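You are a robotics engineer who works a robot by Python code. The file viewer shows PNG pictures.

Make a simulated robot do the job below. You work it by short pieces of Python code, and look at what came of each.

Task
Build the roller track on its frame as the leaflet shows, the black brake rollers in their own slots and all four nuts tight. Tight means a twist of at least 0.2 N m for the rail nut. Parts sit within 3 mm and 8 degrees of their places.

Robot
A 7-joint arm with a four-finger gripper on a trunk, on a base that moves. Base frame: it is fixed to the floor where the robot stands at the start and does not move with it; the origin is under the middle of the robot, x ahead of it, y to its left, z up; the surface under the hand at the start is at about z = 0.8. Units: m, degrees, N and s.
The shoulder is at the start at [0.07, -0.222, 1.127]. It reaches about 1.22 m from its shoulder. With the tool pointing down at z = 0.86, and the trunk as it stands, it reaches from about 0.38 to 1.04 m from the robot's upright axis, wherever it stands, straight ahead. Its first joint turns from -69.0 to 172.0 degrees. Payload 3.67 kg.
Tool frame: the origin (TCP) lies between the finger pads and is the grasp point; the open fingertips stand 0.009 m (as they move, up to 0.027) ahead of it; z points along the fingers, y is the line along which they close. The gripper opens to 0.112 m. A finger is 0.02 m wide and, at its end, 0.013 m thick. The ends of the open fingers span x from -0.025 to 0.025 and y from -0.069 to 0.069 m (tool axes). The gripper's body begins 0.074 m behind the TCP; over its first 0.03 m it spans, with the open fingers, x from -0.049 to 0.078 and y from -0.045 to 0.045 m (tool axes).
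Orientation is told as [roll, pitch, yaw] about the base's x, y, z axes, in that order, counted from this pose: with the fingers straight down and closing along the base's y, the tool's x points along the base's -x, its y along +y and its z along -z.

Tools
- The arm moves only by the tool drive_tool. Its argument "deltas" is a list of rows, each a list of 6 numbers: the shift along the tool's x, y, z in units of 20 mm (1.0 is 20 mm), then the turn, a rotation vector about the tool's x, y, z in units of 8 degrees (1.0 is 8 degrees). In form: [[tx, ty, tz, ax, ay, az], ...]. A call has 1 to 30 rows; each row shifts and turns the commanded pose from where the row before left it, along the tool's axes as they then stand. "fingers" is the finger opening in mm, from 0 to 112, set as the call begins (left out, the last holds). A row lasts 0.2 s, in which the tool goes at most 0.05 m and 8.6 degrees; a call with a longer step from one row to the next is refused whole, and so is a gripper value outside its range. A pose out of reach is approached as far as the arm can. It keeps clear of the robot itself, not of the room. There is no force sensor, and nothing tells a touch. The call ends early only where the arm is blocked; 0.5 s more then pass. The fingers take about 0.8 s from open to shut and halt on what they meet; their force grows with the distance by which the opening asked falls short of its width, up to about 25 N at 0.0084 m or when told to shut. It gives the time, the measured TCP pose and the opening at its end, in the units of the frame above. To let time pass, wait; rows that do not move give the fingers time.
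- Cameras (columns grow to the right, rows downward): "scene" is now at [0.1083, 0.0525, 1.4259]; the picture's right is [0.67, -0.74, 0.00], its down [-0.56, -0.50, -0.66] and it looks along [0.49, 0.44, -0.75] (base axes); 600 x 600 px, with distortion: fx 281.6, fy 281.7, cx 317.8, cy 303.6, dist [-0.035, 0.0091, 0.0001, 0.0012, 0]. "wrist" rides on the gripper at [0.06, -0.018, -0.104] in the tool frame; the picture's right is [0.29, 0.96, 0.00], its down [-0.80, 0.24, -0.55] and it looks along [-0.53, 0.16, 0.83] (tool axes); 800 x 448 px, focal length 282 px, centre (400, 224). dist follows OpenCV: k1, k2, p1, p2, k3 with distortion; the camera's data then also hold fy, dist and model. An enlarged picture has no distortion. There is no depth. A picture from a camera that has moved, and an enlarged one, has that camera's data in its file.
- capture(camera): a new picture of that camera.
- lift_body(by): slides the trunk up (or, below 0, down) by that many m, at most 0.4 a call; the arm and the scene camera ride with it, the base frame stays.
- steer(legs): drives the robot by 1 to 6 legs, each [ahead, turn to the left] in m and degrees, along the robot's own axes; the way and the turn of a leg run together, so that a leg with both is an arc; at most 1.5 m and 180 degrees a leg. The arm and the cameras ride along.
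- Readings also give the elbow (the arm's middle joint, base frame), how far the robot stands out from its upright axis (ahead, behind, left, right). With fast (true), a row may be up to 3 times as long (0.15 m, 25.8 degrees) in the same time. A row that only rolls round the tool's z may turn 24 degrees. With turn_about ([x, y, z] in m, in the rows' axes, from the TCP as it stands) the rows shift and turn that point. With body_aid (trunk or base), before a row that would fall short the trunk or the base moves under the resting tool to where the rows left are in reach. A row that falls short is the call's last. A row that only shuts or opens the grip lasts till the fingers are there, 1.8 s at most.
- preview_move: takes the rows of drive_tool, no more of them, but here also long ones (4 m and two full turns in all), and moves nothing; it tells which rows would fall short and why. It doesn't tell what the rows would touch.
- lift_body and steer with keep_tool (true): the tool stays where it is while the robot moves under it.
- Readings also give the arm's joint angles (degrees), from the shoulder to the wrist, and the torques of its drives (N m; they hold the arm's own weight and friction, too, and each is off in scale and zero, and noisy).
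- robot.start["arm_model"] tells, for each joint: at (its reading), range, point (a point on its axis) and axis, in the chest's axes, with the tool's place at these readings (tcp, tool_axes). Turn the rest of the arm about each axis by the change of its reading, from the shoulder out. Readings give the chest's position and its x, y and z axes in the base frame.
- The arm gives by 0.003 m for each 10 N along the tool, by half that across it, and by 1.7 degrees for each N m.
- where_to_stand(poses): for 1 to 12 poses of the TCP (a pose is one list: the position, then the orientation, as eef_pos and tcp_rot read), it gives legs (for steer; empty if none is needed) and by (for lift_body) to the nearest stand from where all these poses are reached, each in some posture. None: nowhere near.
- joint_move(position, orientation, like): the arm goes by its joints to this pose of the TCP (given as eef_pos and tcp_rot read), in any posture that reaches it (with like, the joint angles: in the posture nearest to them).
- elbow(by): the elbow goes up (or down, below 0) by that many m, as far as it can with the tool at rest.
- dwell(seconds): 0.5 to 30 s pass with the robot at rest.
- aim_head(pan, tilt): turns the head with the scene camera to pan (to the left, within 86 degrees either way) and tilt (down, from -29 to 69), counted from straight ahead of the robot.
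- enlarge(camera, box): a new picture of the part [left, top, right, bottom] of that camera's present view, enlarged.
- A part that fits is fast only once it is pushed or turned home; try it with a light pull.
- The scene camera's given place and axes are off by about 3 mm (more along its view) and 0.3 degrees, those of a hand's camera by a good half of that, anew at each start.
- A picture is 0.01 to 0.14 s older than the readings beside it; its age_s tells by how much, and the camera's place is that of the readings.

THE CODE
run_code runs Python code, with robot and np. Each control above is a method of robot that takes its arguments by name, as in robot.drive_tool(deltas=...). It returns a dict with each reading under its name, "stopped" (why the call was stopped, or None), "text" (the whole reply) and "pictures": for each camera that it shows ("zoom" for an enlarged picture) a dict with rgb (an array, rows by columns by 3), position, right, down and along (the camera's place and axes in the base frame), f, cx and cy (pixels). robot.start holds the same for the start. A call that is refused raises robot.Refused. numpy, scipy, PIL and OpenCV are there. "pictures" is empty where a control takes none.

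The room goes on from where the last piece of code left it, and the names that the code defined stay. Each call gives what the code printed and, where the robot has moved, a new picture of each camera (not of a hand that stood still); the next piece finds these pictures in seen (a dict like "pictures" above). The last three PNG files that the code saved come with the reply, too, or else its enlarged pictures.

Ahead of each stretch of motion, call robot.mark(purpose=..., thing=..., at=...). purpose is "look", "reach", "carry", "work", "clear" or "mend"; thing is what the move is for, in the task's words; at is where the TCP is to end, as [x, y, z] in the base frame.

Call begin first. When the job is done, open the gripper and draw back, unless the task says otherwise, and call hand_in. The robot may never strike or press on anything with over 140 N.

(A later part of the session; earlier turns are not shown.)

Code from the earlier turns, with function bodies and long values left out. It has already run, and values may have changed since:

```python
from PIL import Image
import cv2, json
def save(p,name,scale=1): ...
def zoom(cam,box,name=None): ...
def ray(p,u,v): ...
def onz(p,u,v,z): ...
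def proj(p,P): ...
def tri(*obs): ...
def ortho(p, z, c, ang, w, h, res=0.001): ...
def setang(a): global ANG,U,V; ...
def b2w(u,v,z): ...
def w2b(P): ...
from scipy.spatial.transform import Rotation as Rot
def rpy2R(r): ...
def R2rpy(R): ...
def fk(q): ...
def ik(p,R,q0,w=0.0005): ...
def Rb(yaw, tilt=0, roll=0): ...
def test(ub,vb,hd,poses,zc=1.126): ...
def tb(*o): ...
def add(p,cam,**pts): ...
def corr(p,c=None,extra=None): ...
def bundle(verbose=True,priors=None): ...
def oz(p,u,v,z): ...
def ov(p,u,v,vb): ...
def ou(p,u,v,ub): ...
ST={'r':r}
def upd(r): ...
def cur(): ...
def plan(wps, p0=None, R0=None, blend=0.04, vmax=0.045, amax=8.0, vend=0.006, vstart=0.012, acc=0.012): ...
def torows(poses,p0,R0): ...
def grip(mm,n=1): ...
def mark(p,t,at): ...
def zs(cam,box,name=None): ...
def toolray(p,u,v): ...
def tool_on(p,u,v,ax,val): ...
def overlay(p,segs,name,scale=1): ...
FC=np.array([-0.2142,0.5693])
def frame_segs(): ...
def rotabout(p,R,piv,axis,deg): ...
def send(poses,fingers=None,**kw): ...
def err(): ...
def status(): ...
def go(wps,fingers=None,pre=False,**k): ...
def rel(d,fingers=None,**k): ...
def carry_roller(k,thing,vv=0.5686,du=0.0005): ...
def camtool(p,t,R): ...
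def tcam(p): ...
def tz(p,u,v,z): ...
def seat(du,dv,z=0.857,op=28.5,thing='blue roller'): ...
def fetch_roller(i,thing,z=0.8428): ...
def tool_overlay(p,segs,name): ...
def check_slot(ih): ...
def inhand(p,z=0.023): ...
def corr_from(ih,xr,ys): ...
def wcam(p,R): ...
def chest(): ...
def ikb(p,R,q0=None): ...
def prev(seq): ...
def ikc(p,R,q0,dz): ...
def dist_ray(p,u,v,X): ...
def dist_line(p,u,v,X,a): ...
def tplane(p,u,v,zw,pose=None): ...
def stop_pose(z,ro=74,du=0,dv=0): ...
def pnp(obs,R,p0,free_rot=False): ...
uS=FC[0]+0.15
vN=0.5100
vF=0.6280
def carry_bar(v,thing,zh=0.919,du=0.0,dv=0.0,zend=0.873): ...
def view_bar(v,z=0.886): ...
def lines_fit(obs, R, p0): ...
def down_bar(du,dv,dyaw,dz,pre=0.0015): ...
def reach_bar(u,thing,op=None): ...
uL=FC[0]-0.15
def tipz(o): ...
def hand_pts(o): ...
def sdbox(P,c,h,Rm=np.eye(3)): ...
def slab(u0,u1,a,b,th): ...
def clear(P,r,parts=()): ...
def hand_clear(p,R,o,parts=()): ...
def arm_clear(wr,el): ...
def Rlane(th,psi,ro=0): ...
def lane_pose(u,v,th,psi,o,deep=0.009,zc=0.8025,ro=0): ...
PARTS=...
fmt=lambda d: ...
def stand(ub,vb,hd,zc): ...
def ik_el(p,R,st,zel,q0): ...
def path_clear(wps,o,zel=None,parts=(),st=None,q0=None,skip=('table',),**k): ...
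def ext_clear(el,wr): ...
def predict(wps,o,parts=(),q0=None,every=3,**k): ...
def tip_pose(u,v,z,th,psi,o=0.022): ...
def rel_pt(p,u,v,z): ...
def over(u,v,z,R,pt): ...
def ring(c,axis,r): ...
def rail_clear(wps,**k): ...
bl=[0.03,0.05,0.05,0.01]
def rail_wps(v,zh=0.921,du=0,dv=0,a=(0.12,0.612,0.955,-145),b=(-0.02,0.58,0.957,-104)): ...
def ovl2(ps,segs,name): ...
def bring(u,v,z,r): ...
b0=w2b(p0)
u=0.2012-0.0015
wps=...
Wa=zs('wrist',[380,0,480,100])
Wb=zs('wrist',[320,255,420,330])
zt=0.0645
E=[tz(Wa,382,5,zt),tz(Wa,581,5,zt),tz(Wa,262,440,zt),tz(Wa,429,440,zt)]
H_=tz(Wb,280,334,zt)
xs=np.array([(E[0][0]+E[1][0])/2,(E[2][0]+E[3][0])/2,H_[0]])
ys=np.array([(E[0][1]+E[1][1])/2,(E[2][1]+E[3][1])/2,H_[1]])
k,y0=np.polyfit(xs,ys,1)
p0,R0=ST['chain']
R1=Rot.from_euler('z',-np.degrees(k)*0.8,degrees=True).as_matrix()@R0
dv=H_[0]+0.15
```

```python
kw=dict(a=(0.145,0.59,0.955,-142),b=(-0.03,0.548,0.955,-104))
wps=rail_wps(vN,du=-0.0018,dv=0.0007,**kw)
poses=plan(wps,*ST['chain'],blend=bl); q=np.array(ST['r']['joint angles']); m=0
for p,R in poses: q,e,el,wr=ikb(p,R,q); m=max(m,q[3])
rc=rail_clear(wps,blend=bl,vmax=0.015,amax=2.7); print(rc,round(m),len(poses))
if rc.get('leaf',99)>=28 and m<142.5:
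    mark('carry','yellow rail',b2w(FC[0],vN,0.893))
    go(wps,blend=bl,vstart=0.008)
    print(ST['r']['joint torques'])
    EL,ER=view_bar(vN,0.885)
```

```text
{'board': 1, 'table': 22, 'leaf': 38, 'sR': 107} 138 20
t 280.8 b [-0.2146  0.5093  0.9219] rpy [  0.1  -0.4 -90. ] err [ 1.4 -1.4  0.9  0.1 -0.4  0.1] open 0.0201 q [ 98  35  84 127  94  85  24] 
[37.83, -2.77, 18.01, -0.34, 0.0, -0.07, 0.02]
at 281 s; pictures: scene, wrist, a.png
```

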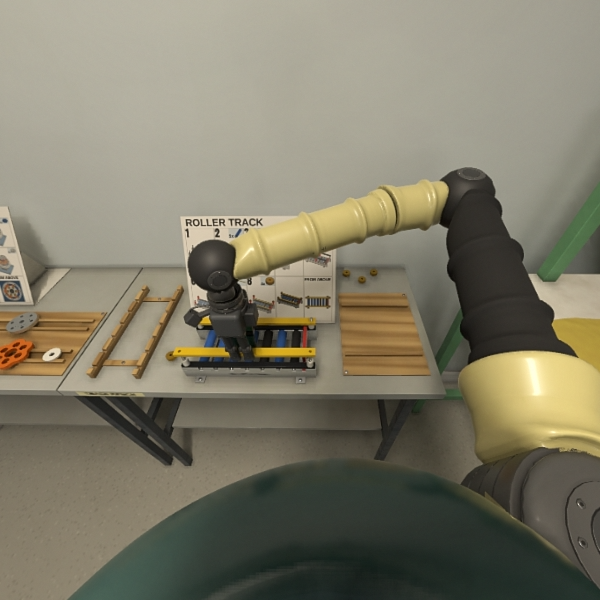

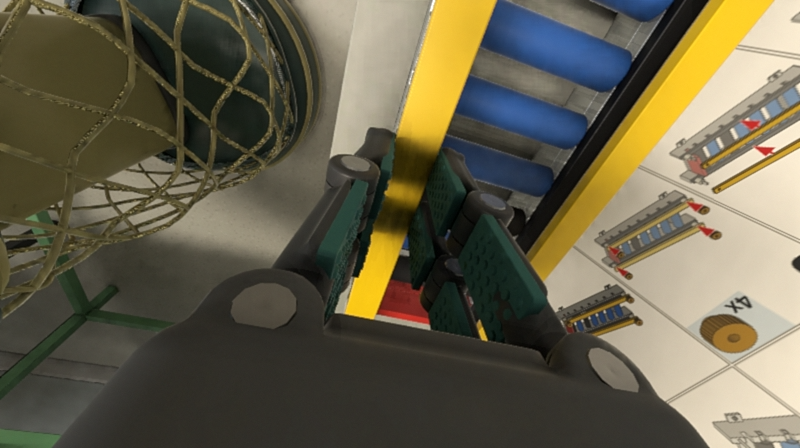

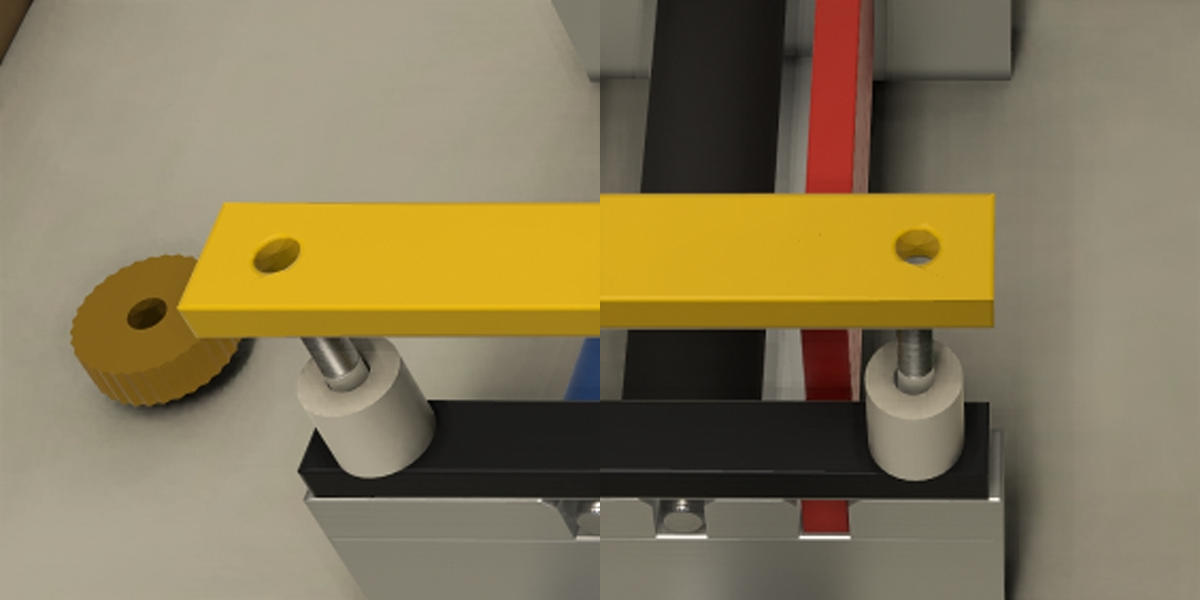

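```python
for zt in (0.899,0.900,0.901,0.902): print(zt,oz(EL,277,255,zt),oz(ER,317.5,246.5,zt))
print('spacer tops',oz(EL,348,376,0.8645),oz(ER,314.5,379,0.8645))
print('shaft',oz(EL,341,362,0.868),oz(ER,315.5,361,0.868))
Wa=zs('wrist',[650,0,800,84],'b.png')
Wb=zs('wrist',[490,210,610,290],'c.png')
```

```text
0.899 [-0.3647  0.5092  0.899 ] [-0.0632  0.5113  0.899 ]
0.9 [-0.3641  0.5085  0.9   ] [-0.0631  0.5106  0.9   ]
0.901 [-0.3635  0.5078  0.901 ] [-0.0631  0.5099  0.901 ]
0.902 [-0.3629  0.5071  0.902 ] [-0.0631  0.5092  0.902 ]
spacer tops [-0.3655  0.5096  0.8645] [-0.0643  0.5096  0.8645]
shaft [-0.3655  0.51    0.868 ] [-0.0641  0.5107  0.868 ]
at 281 s; pictures: b.png, c.png
```

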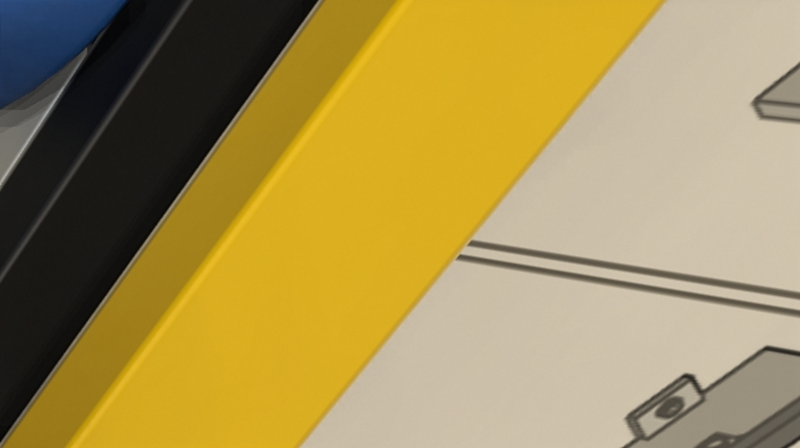

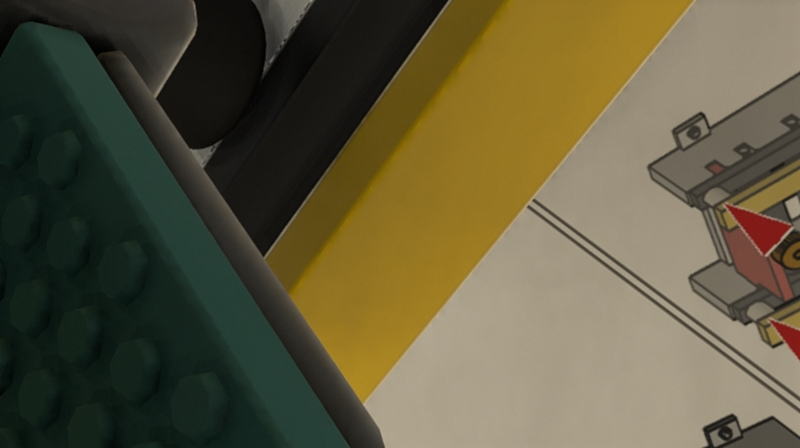

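```python
t,R=ST['chain']
for p_,xy in [(Wa,(397,5)),(Wa,(660,5)),(Wa,(70,443)),(Wa,(303,443)),(Wb,(506,5)),(Wb,(690,5)),(Wb,(291,295)),(Wb,(366,400))]:
    print(xy,w2b(t+R@tplane(p_,*xy,0.8725,pose=(t,R))).round(4))
```

```text
(397, 5) [-0.3289  0.6205  0.8725]
(660, 5) [-0.335   0.6406  0.8725]
(70, 443) [-0.2958  0.6202  0.8725]
(303, 443) [-0.302   0.6406  0.8725]
(506, 5) [-0.2198  0.6201  0.8725]
(690, 5) [-0.2259  0.6399  0.8725]
(291, 295) [-0.1748  0.6199  0.8725]
(366, 400) [-0.1613  0.6394  0.8725]
at 281 s; pictures: none, as the robot has not moved
```

```python
down_bar(-0.001,0.0005,0,-0.0105)
EL,ER=view_bar(vN,0.88)
```

```text
t 282.3 b [-0.216  0.511  0.912] rpy [  0.1  -0.9 -89.8] err [ 1.  -0.2  1.5  0.1 -0.9  0.2] open 0.0201 q [ 97  34  83 127  94  85  24] 
[37.34, -3.38, 15.81, 0.72, 0.06, -0.21, 0.01]
at 282 s; pictures: scene, wrist, a.png
```

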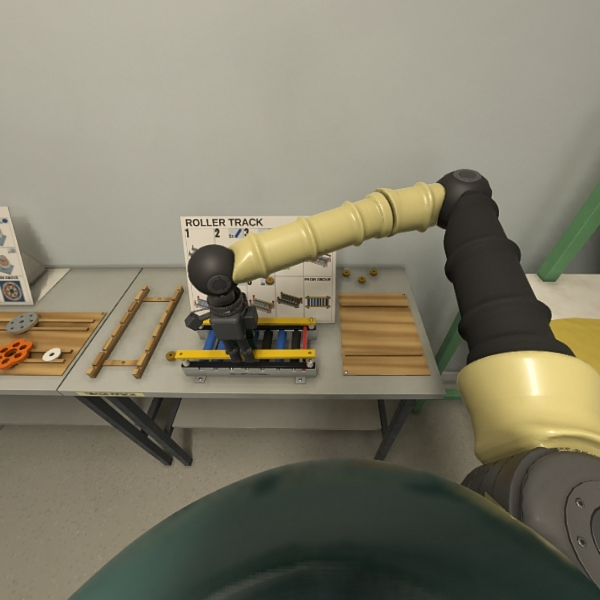

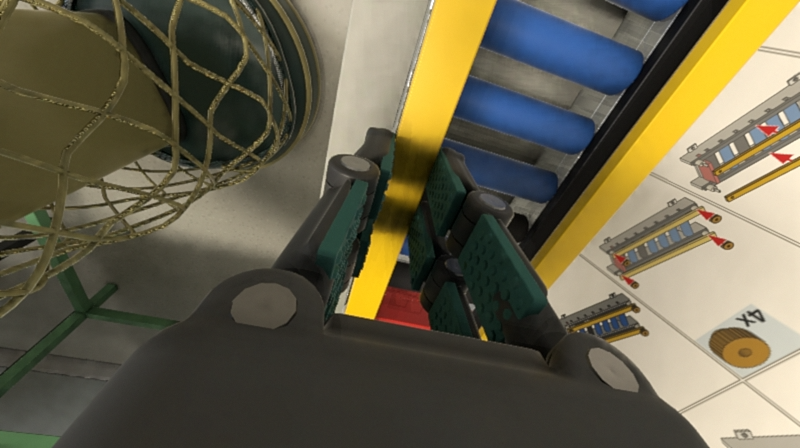

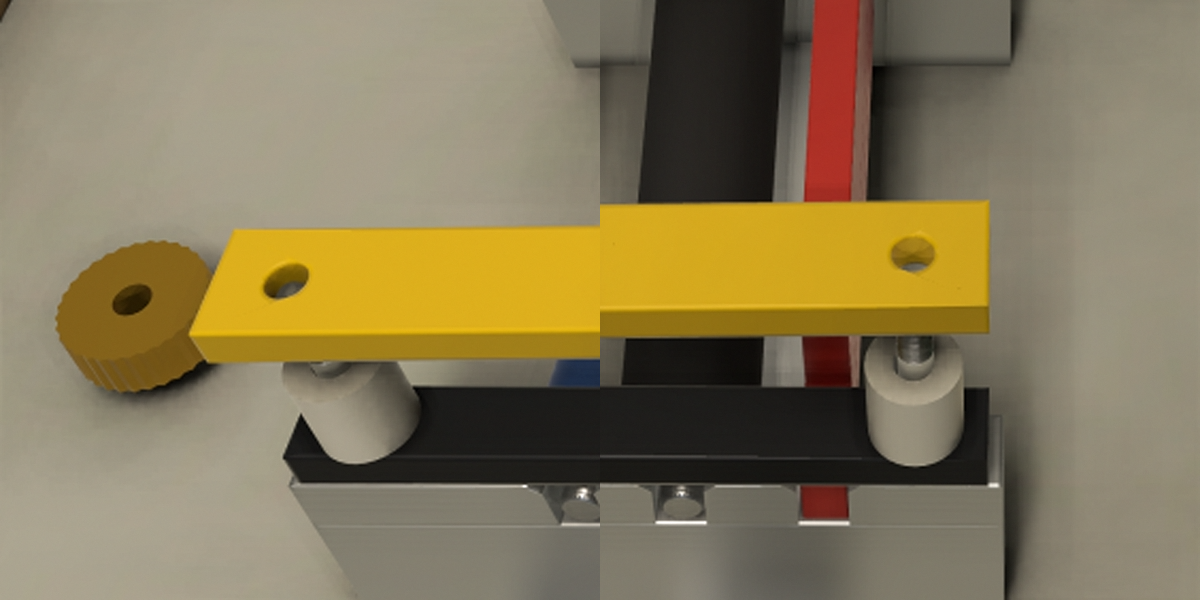

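```python
print('R hole',oz(ER,312.5,254,0.894),'spacer',oz(ER,314,364.5,0.8645),oz(ER,315,431,0.8465))
print('L hole',oz(EL,286,280,0.8875),oz(EL,286,280,0.8885),'spacer',oz(EL,367,433,0.8465))
segs=[]
for u_ in (uL,uS):
    segs+= [bring(u_,vN,z,0.003) for z in (0.8645,0.886)]+[bring(u_,vN,0.8645,0.008),bring(u_,vN,0.894,0.0035)]
s=robot.capture(camera='scene')['pictures']['scene']; s['cam']='s'
c=proj(corr(s),b2w(uS,vN,0.88))[0]; x,y=int(c[0]),int(c[1])
Z=zs('scene',[x-12,y-12,x+12,y+12],'b.png'); overlay(Z,segs,'a.png')
```

```text
R hole [-0.064   0.5107  0.894 ] spacer [-0.0643  0.5096  0.8645] [-0.0645  0.5085  0.8465]
L hole [-0.3651  0.5098  0.8875] [-0.3645  0.5091  0.8885] spacer [-0.3652  0.5077  0.8465]
at 282 s; pictures: b.png, a.png
```

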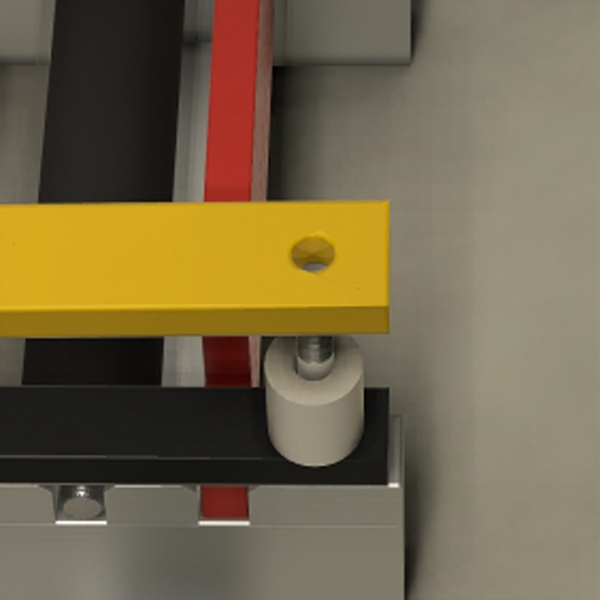

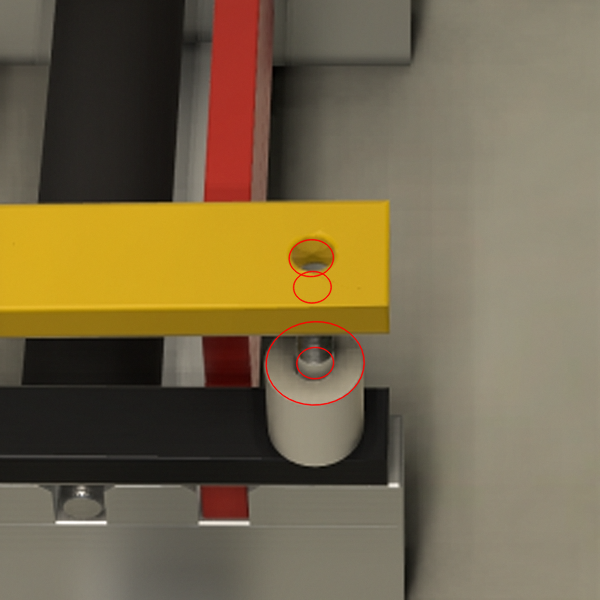

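```python
p0,R0=ST['chain']; Rz=Rot.from_euler('z',-0.26,degrees=True).as_matrix(); c=b2w(uL,vN,p0[2])
go([(c+Rz@(p0-c)+b2w(-0.0001,0,0),Rz@R0)],vstart=0.0005,vend=0.0005,acc=0.0003,vmax=0.001)
print(ST['r']['joint torques'])
EL,ER=view_bar(vN,0.88)
```

```text
t 282.7 b [-0.216   0.5108  0.9119] rpy [  0.1  -0.9 -89.8] err [ 1.1  0.3  1.4  0.1 -0.9  0.5] open 0.0201 q [ 97  34  83 127  94  85  24] 
[35.89, -3.15, 17.56, 0.6, 0.11, -0.23, -0.08]
at 283 s; pictures: scene, wrist, a.png
```

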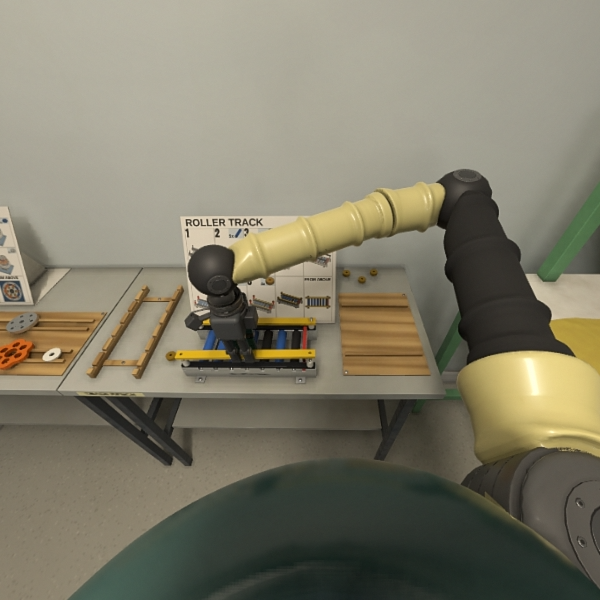

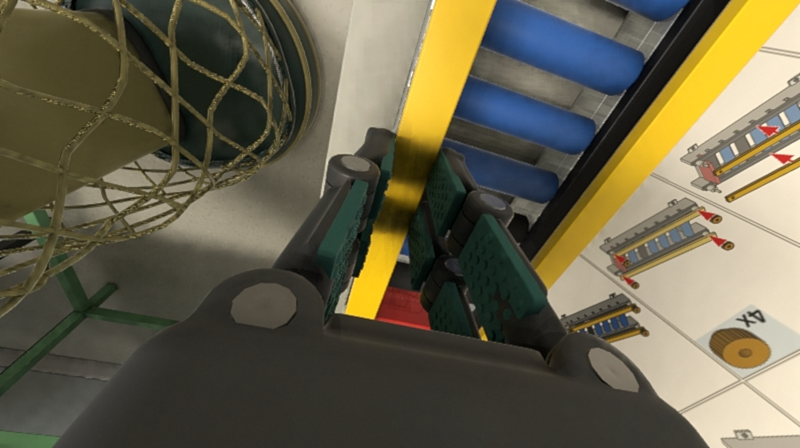

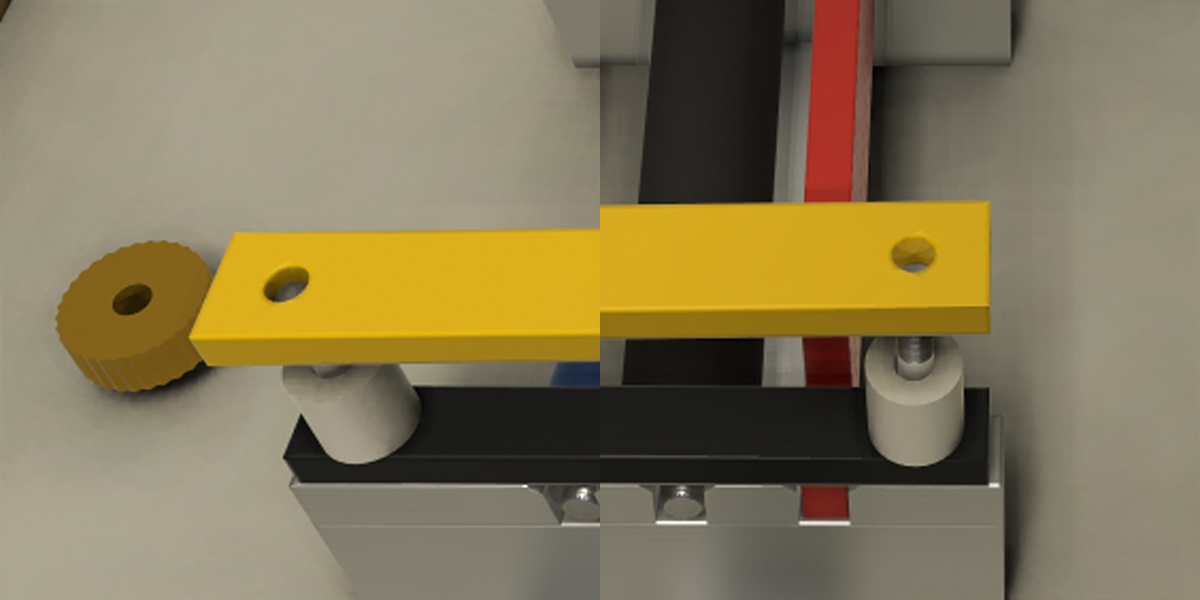

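```python
mark('mend','yellow rail',b2w(FC[0],vN,0.893))
pL,RL=ST['chain']; c=b2w(uL,vN,0.883); Rp=Rot.from_rotvec(np.radians(-1.0)*b2w(0,1,0)).as_matrix()
go([(c+Rp@(pL-c),Rp@RL)],vstart=0.002,vend=0.002,acc=0.001,vmax=0.003)
print(ST['r']['joint torques'])
EL,ER=view_bar(vN,0.88)
```

```text
t 283.3 b [-0.2168  0.5105  0.9109] rpy [  0.1  -1.  -90.1] err [ 0.8 -0.  -2.2  0.1 -0.   0.1] open 0.0201 q [ 98  34  83 127  94  85  24] 
[39.35, -4.18, 17.92, -0.41, -0.31, -0.24, 0.01]
at 283 s; pictures: scene, wrist, a.png
```

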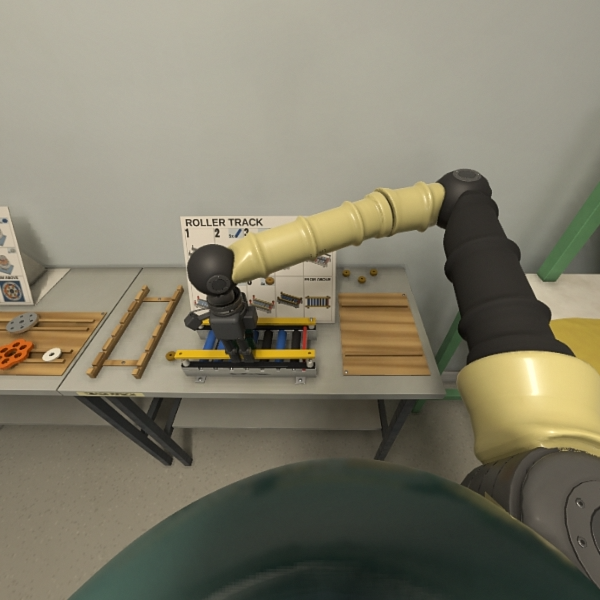

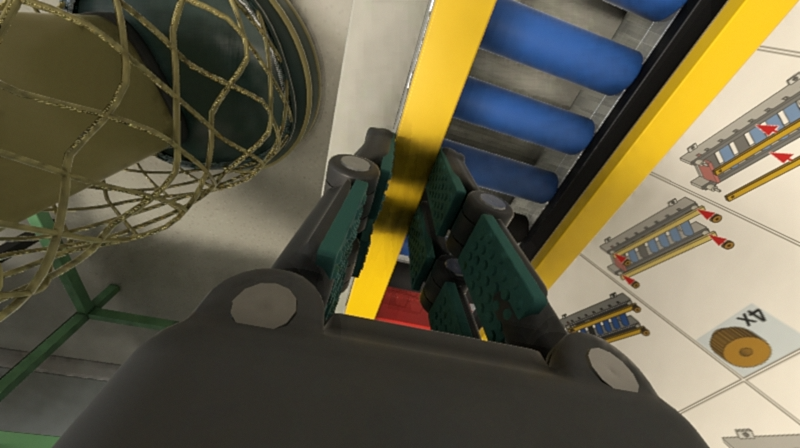

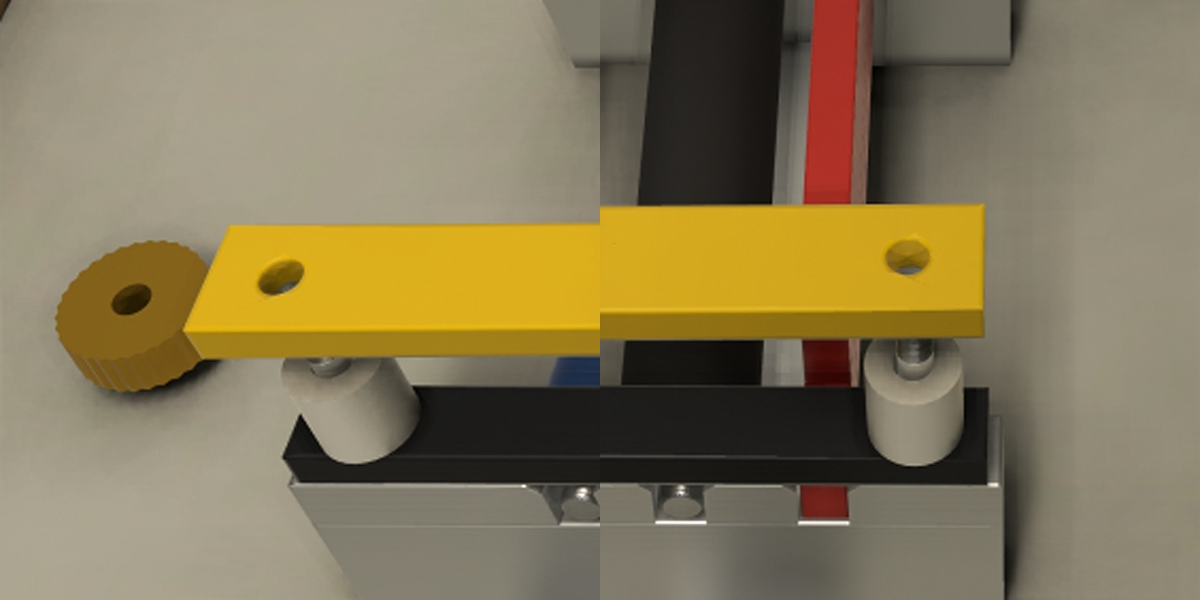

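```python
print('R hole',oz(ER,307.5,257,0.894))
p1,R1=ST['chain']; d=b2w(0.0004,-0.0002,0)
go([(p1+d,R1),(pL+d+np.array([0,0,-0.002]),RL)],vstart=0.0005,vend=0.001,acc=0.0007,vmax=0.0015,blend=0.0001,amax=0.5)
print(ST['r']['joint torques'])
EL,ER=view_bar(vN,0.88)
```

```text
R hole [-0.0646  0.51    0.894 ]
t 284.8 b [-0.2161  0.5095  0.9085] rpy [  0.   -0.5 -90.1] err [ 0.6 -0.9 -0.  -0.  -0.5  0.1] open 0.0201 q [ 97  35  83 127  93  84  24] 
[37.95, -2.39, 17.49, 0.71, 0.18, 0.09, -0.21]
at 285 s; pictures: scene, wrist, a.png
```

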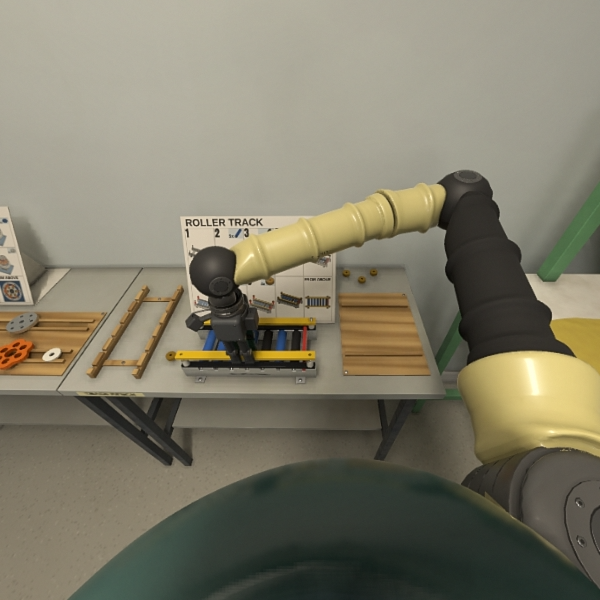

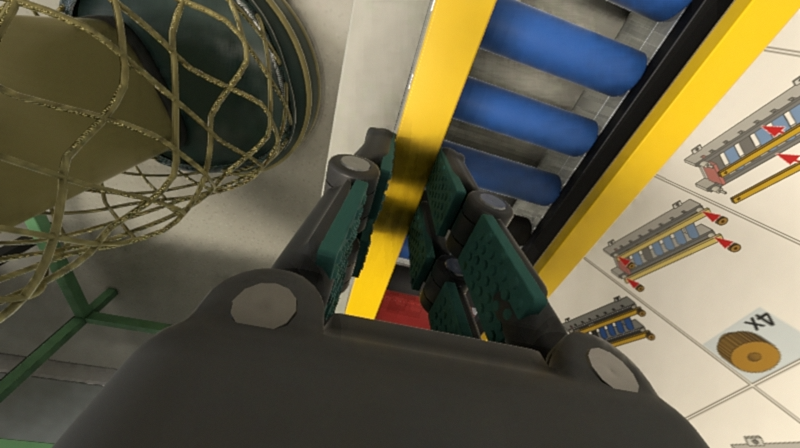

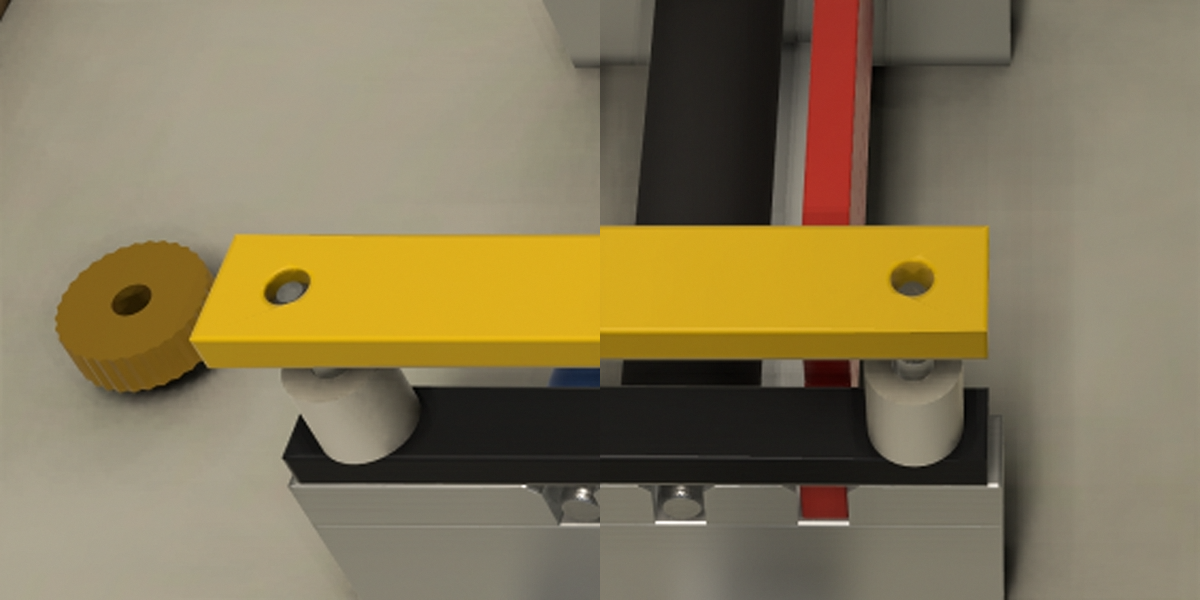

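```python
mark('carry','yellow rail',b2w(FC[0],vN,0.894))
r=rel((0,0,-0.0142),vmax=0.005,vstart=0.003,vend=0.002,acc=0.002)
print(ST['r']['joint torques'])
EL,ER=view_bar(vN,0.875)
A=zs('scene',[135,320,205,390],'b.png')
```

```text
t 286.1 b [-0.2144  0.5108  0.8962] rpy [  0.    0.4 -90.2] err [2.3 0.5 1.9 0.  0.4 0. ] open 0.0201 q [ 96  35  83 127  92  84  24] 
[36.05, -3.45, 13.65, 1.3, -0.1, 0.54, -0.08]
at 286 s; pictures: scene, wrist, a.png, b.png
```

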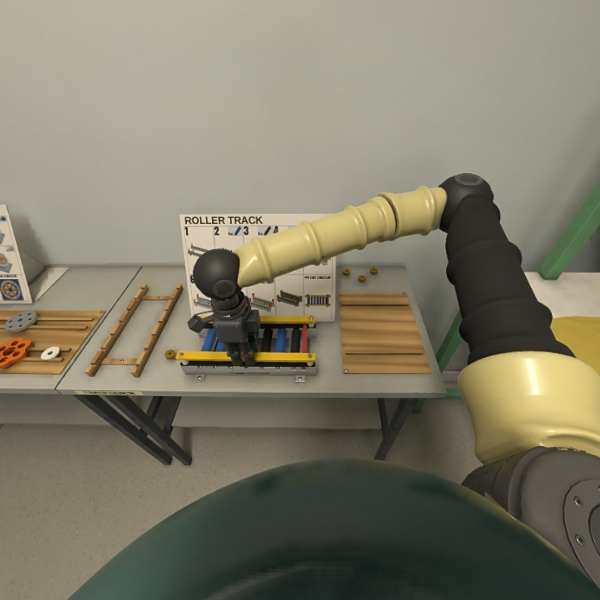

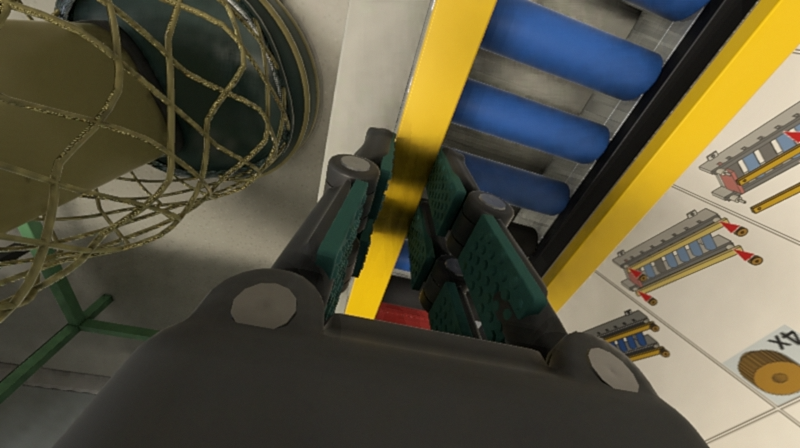

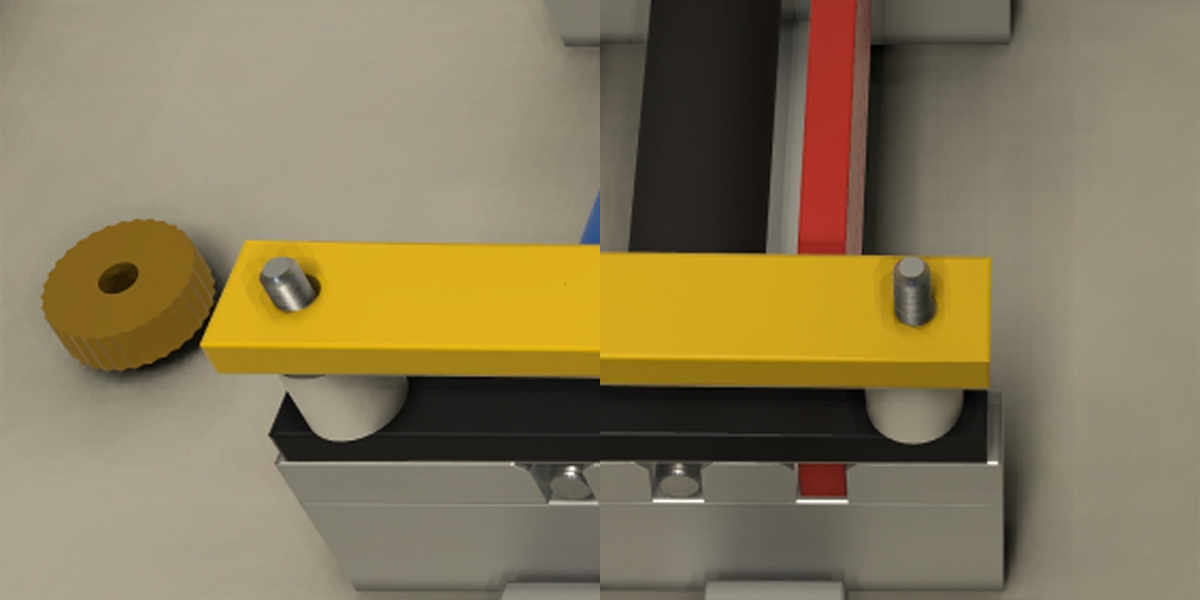

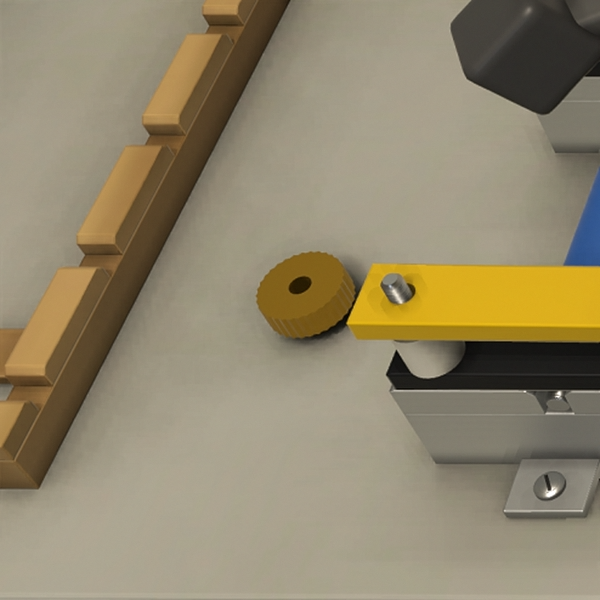

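```python
p0,R0=ST['chain']
mark('clear','yellow rail',p0+np.array([0,0,0.035]))
grip(33)
print(ST['r']['joint torques'])
EL,ER=view_bar(vN,0.875)
print(oz(A,300,285,0.816), 'rack',oz(A,110,268,0.835),oz(A,40,488,0.8))
```

```text
t 286.7 b [-0.2147  0.5108  0.8938] rpy [  0.    0.  -90.1] err [ 2.   0.5 -0.5  0.  -0.   0.1] open 0.0324 q [ 96  35  82 127  92  84  24] 
[38.66, -3.37, 17.37, 0.13, 0.25, 0.1, 0.03]
[-0.434   0.5547  0.816 ] rack [-0.4822  0.5475  0.835 ] [-0.4944  0.4926  0.8   ]
at 287 s; pictures: scene, wrist, a.png
```

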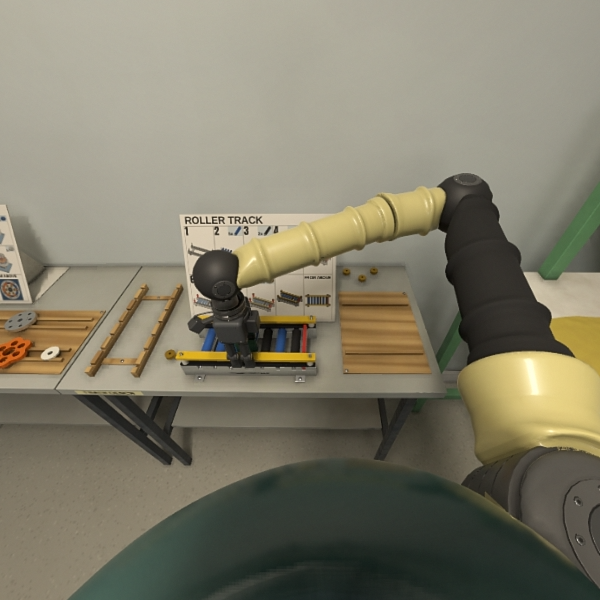

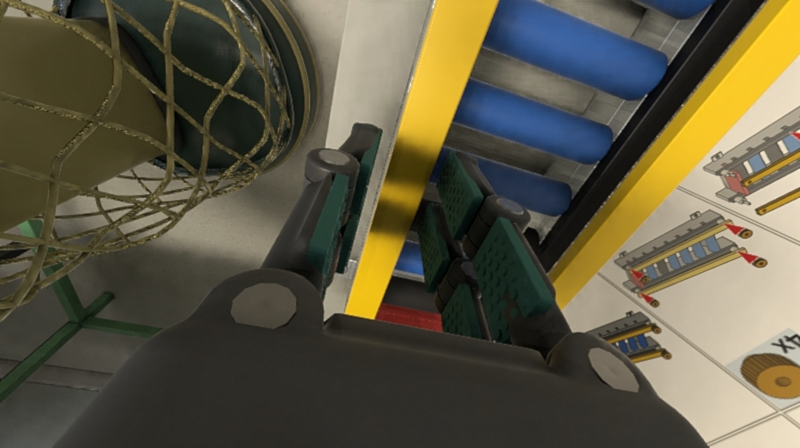

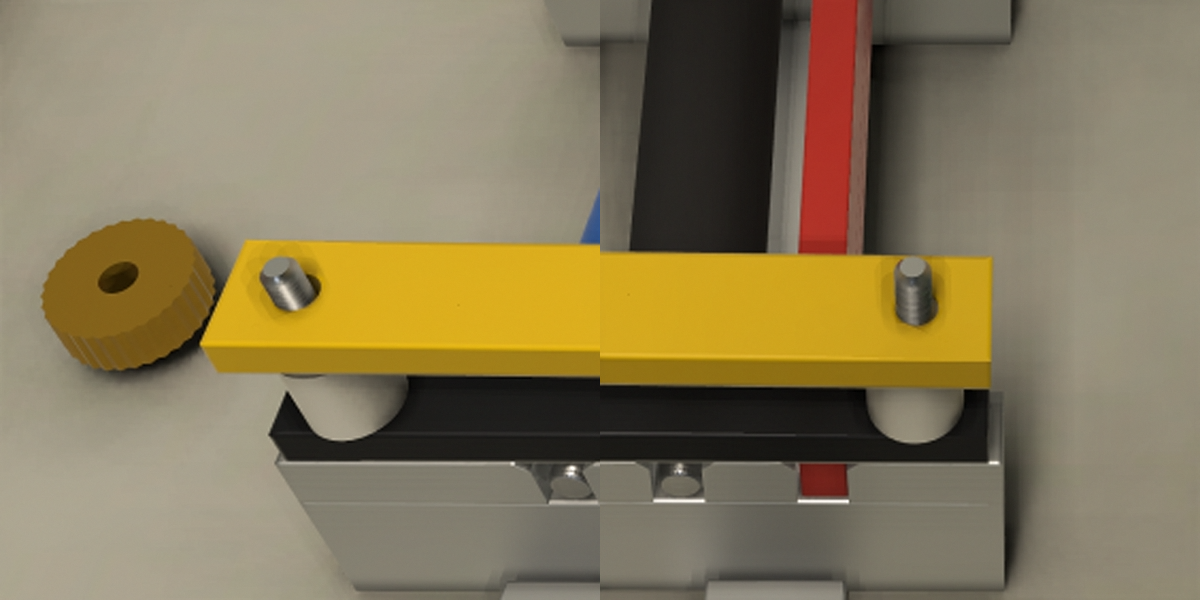

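```python
segs=[]
for u_ in (uL,uS):
    segs+= [bring(u_,vN,0.886,0.003),bring(u_,vN,0.8465,0.008)]
Zs=[]
for p in (EL,ER):
    im=cv2.resize(p['rgb'][220:470,170:420].astype(np.uint8),None,fx=2.4,fy=2.4,interpolation=cv2.INTER_CUBIC); Zs.append(im)
Image.fromarray(np.hstack(Zs)).save('a.png')
for z in (0.8725,0.8745,0.8765): print(z,'L corners',oz(EL,201,346,z),oz(EL,245,240,z),'R corners',oz(ER,391,362,z),oz(ER,391,257,z))
print('tips',oz(EL,276,269,0.886),oz(ER,312.5,267,0.886))
```

```text
0.8725 L corners [-0.3793  0.5027  0.8725] [-0.3797  0.5232  0.8725] R corners [-0.0516  0.5004  0.8725] [-0.0519  0.5205  0.8725]
0.8745 L corners [-0.3781  0.5014  0.8745] [-0.3784  0.5218  0.8745] R corners [-0.0515  0.4991  0.8745] [-0.0518  0.5191  0.8745]
0.8765 L corners [-0.3769  0.5     0.8765] [-0.3772  0.5204  0.8765] R corners [-0.0515  0.4978  0.8765] [-0.0518  0.5177  0.8765]
tips [-0.3645  0.5082  0.886 ] [-0.064   0.5091  0.886 ]
at 287 s; pictures: a.png
```

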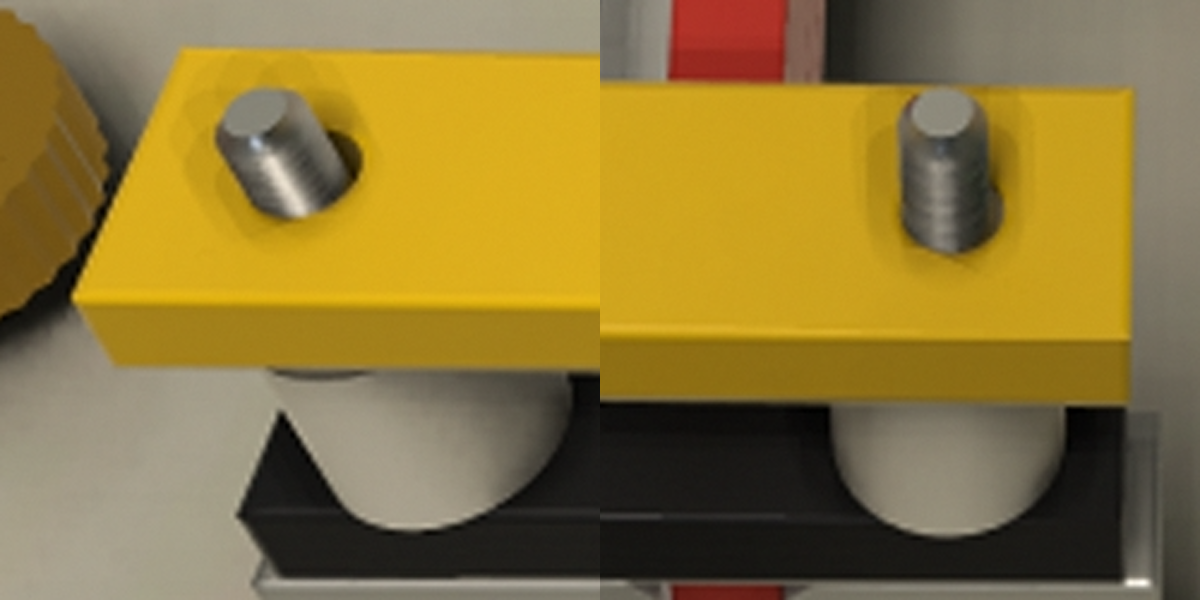

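```python
mark('mend','yellow rail',ST['chain'][0]+b2w(-0.001,-0.001,0))
grip(15)
r=rel((-0.001,-0.001,0),vmax=0.001,vstart=0.0005,vend=0.0005,acc=0.0003)
print(ST['r']['joint torques'])
def ends():
    global EL,ER
    EL,ER=view_bar(vN,0.875)
    Image.fromarray(np.hstack([cv2.resize(p['rgb'][220:470,170:420].astype(np.uint8),None,fx=2.4,fy=2.4,interpolation=cv2.INTER_CUBIC) for p in (EL,ER)])).save('a.png')
ends()
```

```text
t 287.3 b [-0.2145  0.5107  0.8936] rpy [  0.    0.  -90.1] err [ 2.2  0.4 -0.7  0.  -0.   0.1] open 0.02 q [ 96  35  82 127  92  84  24] 
t 288.1 b [-0.2154  0.5082  0.8945] rpy [  0.1  -0.1 -90. ] err [ 2.3 -1.1  0.2  0.1 -0.1  0.2] open 0.02 q [ 97  35  82 127  92  84  24] 
[38.96, -5.02, 18.78, 0.25, 0.18, -0.26, -0.14]
at 288 s; pictures: scene, wrist, a.png
```

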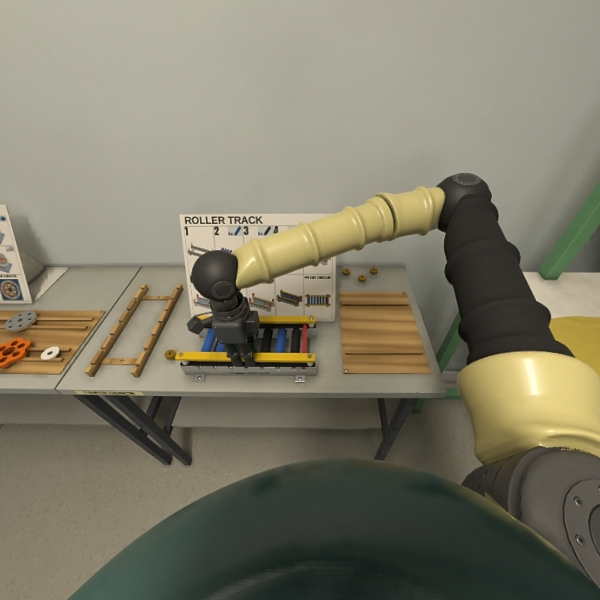

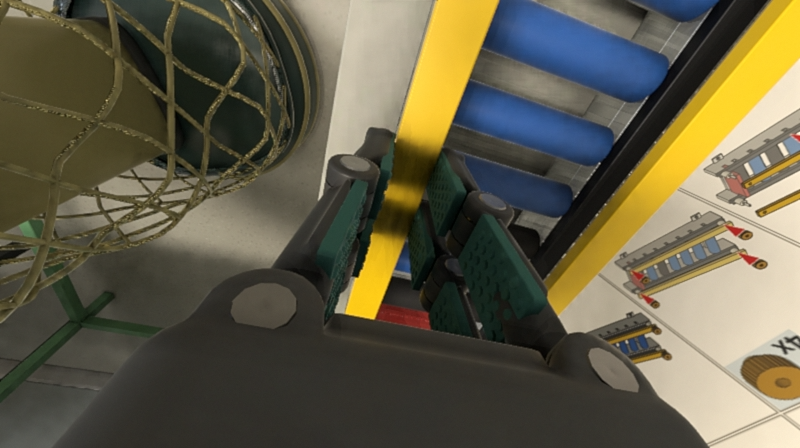

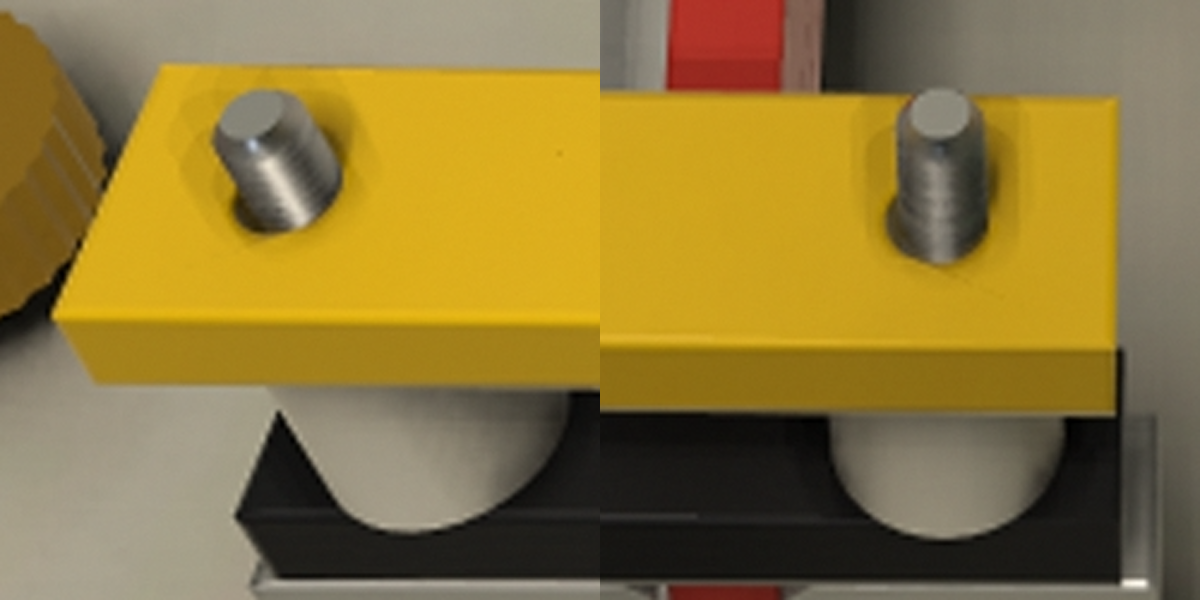

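```python
mark('clear','yellow rail',ST['chain'][0]+np.array([0,0,0.035]))
grip(33)
ends()
```

```text
t 288.6 b [-0.2167  0.5093  0.8939] rpy [  0.1  -0.1 -90. ] err [ 1.  -0.1 -0.4  0.1 -0.1  0.2] open 0.0327 q [ 97  35  82 127  92  84  24]
at 289 s; pictures: scene, wrist, a.png
```

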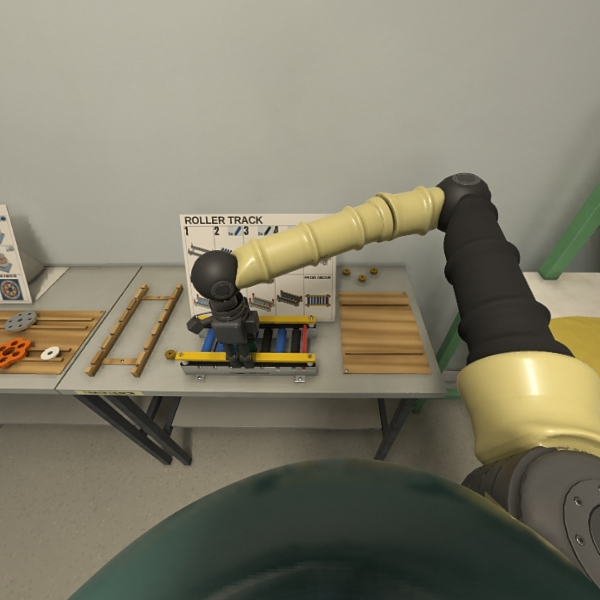

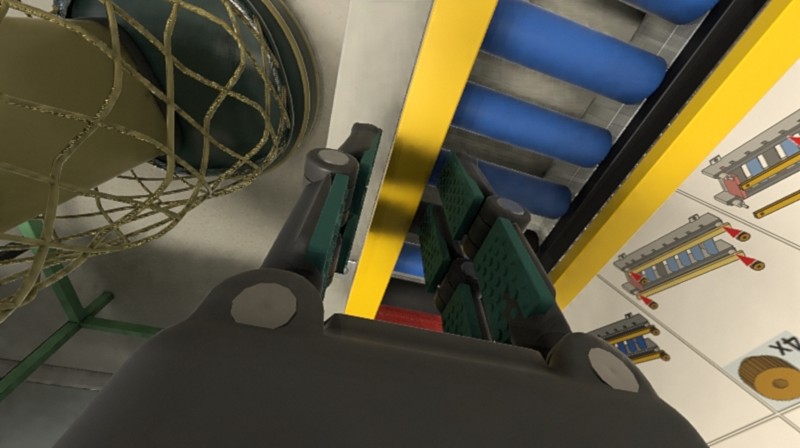

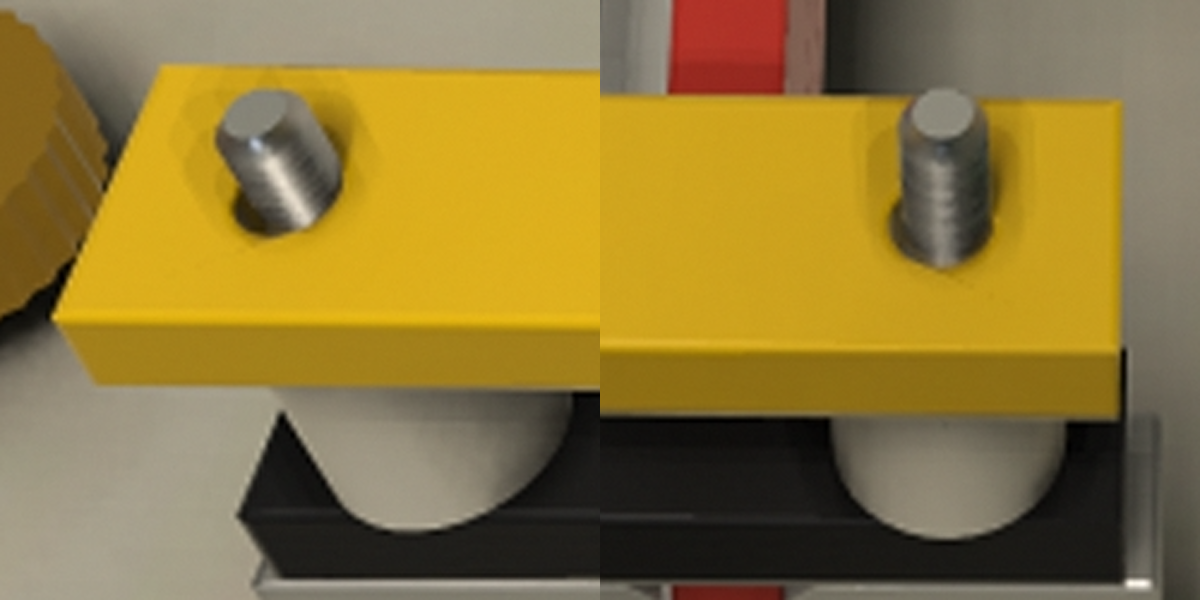

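```python
p0,R0=ST['chain']
mark('mend','yellow rail',p0+b2w(0.0005,0.0006,-0.002))
grip(15)
def pitch_about(p,R,c,deg):
    Rp=Rot.from_rotvec(np.radians(deg)*b2w(0,1,0)).as_matrix(); return c+Rp@(p-c),Rp@R
c=b2w(uS,vN,0.868); d=b2w(0.0005,0.0006,0)
go([(p0+d*0.7,R0),pitch_about(p0+d,R0,c,-0.5)],vmax=0.0007,vstart=0.0004,vend=0.0004,acc=0.0002,amax=0.25,blend=0.0001)
print(ST['r']['joint torques'])
ends()
```

```text
t 289.2 b [-0.2163  0.5089  0.8939] rpy [  0.1   0.  -90. ] err [ 1.4 -0.4 -0.4  0.1 -0.   0.2] open 0.0201 q [ 97  35  82 127  92  84  24] 
t 290.8 b [-0.2162  0.5089  0.8932] rpy [ -0.1  -0.8 -90. ] err [ 1.2 -1.1  0.2 -0.1 -0.3  0.2] open 0.0201 q [ 97  34  82 127  92  84  24] 
[37.74, -3.24, 16.78, 0.24, 0.23, -0.02, -0.24]
at 291 s; pictures: scene, wrist, a.png
```

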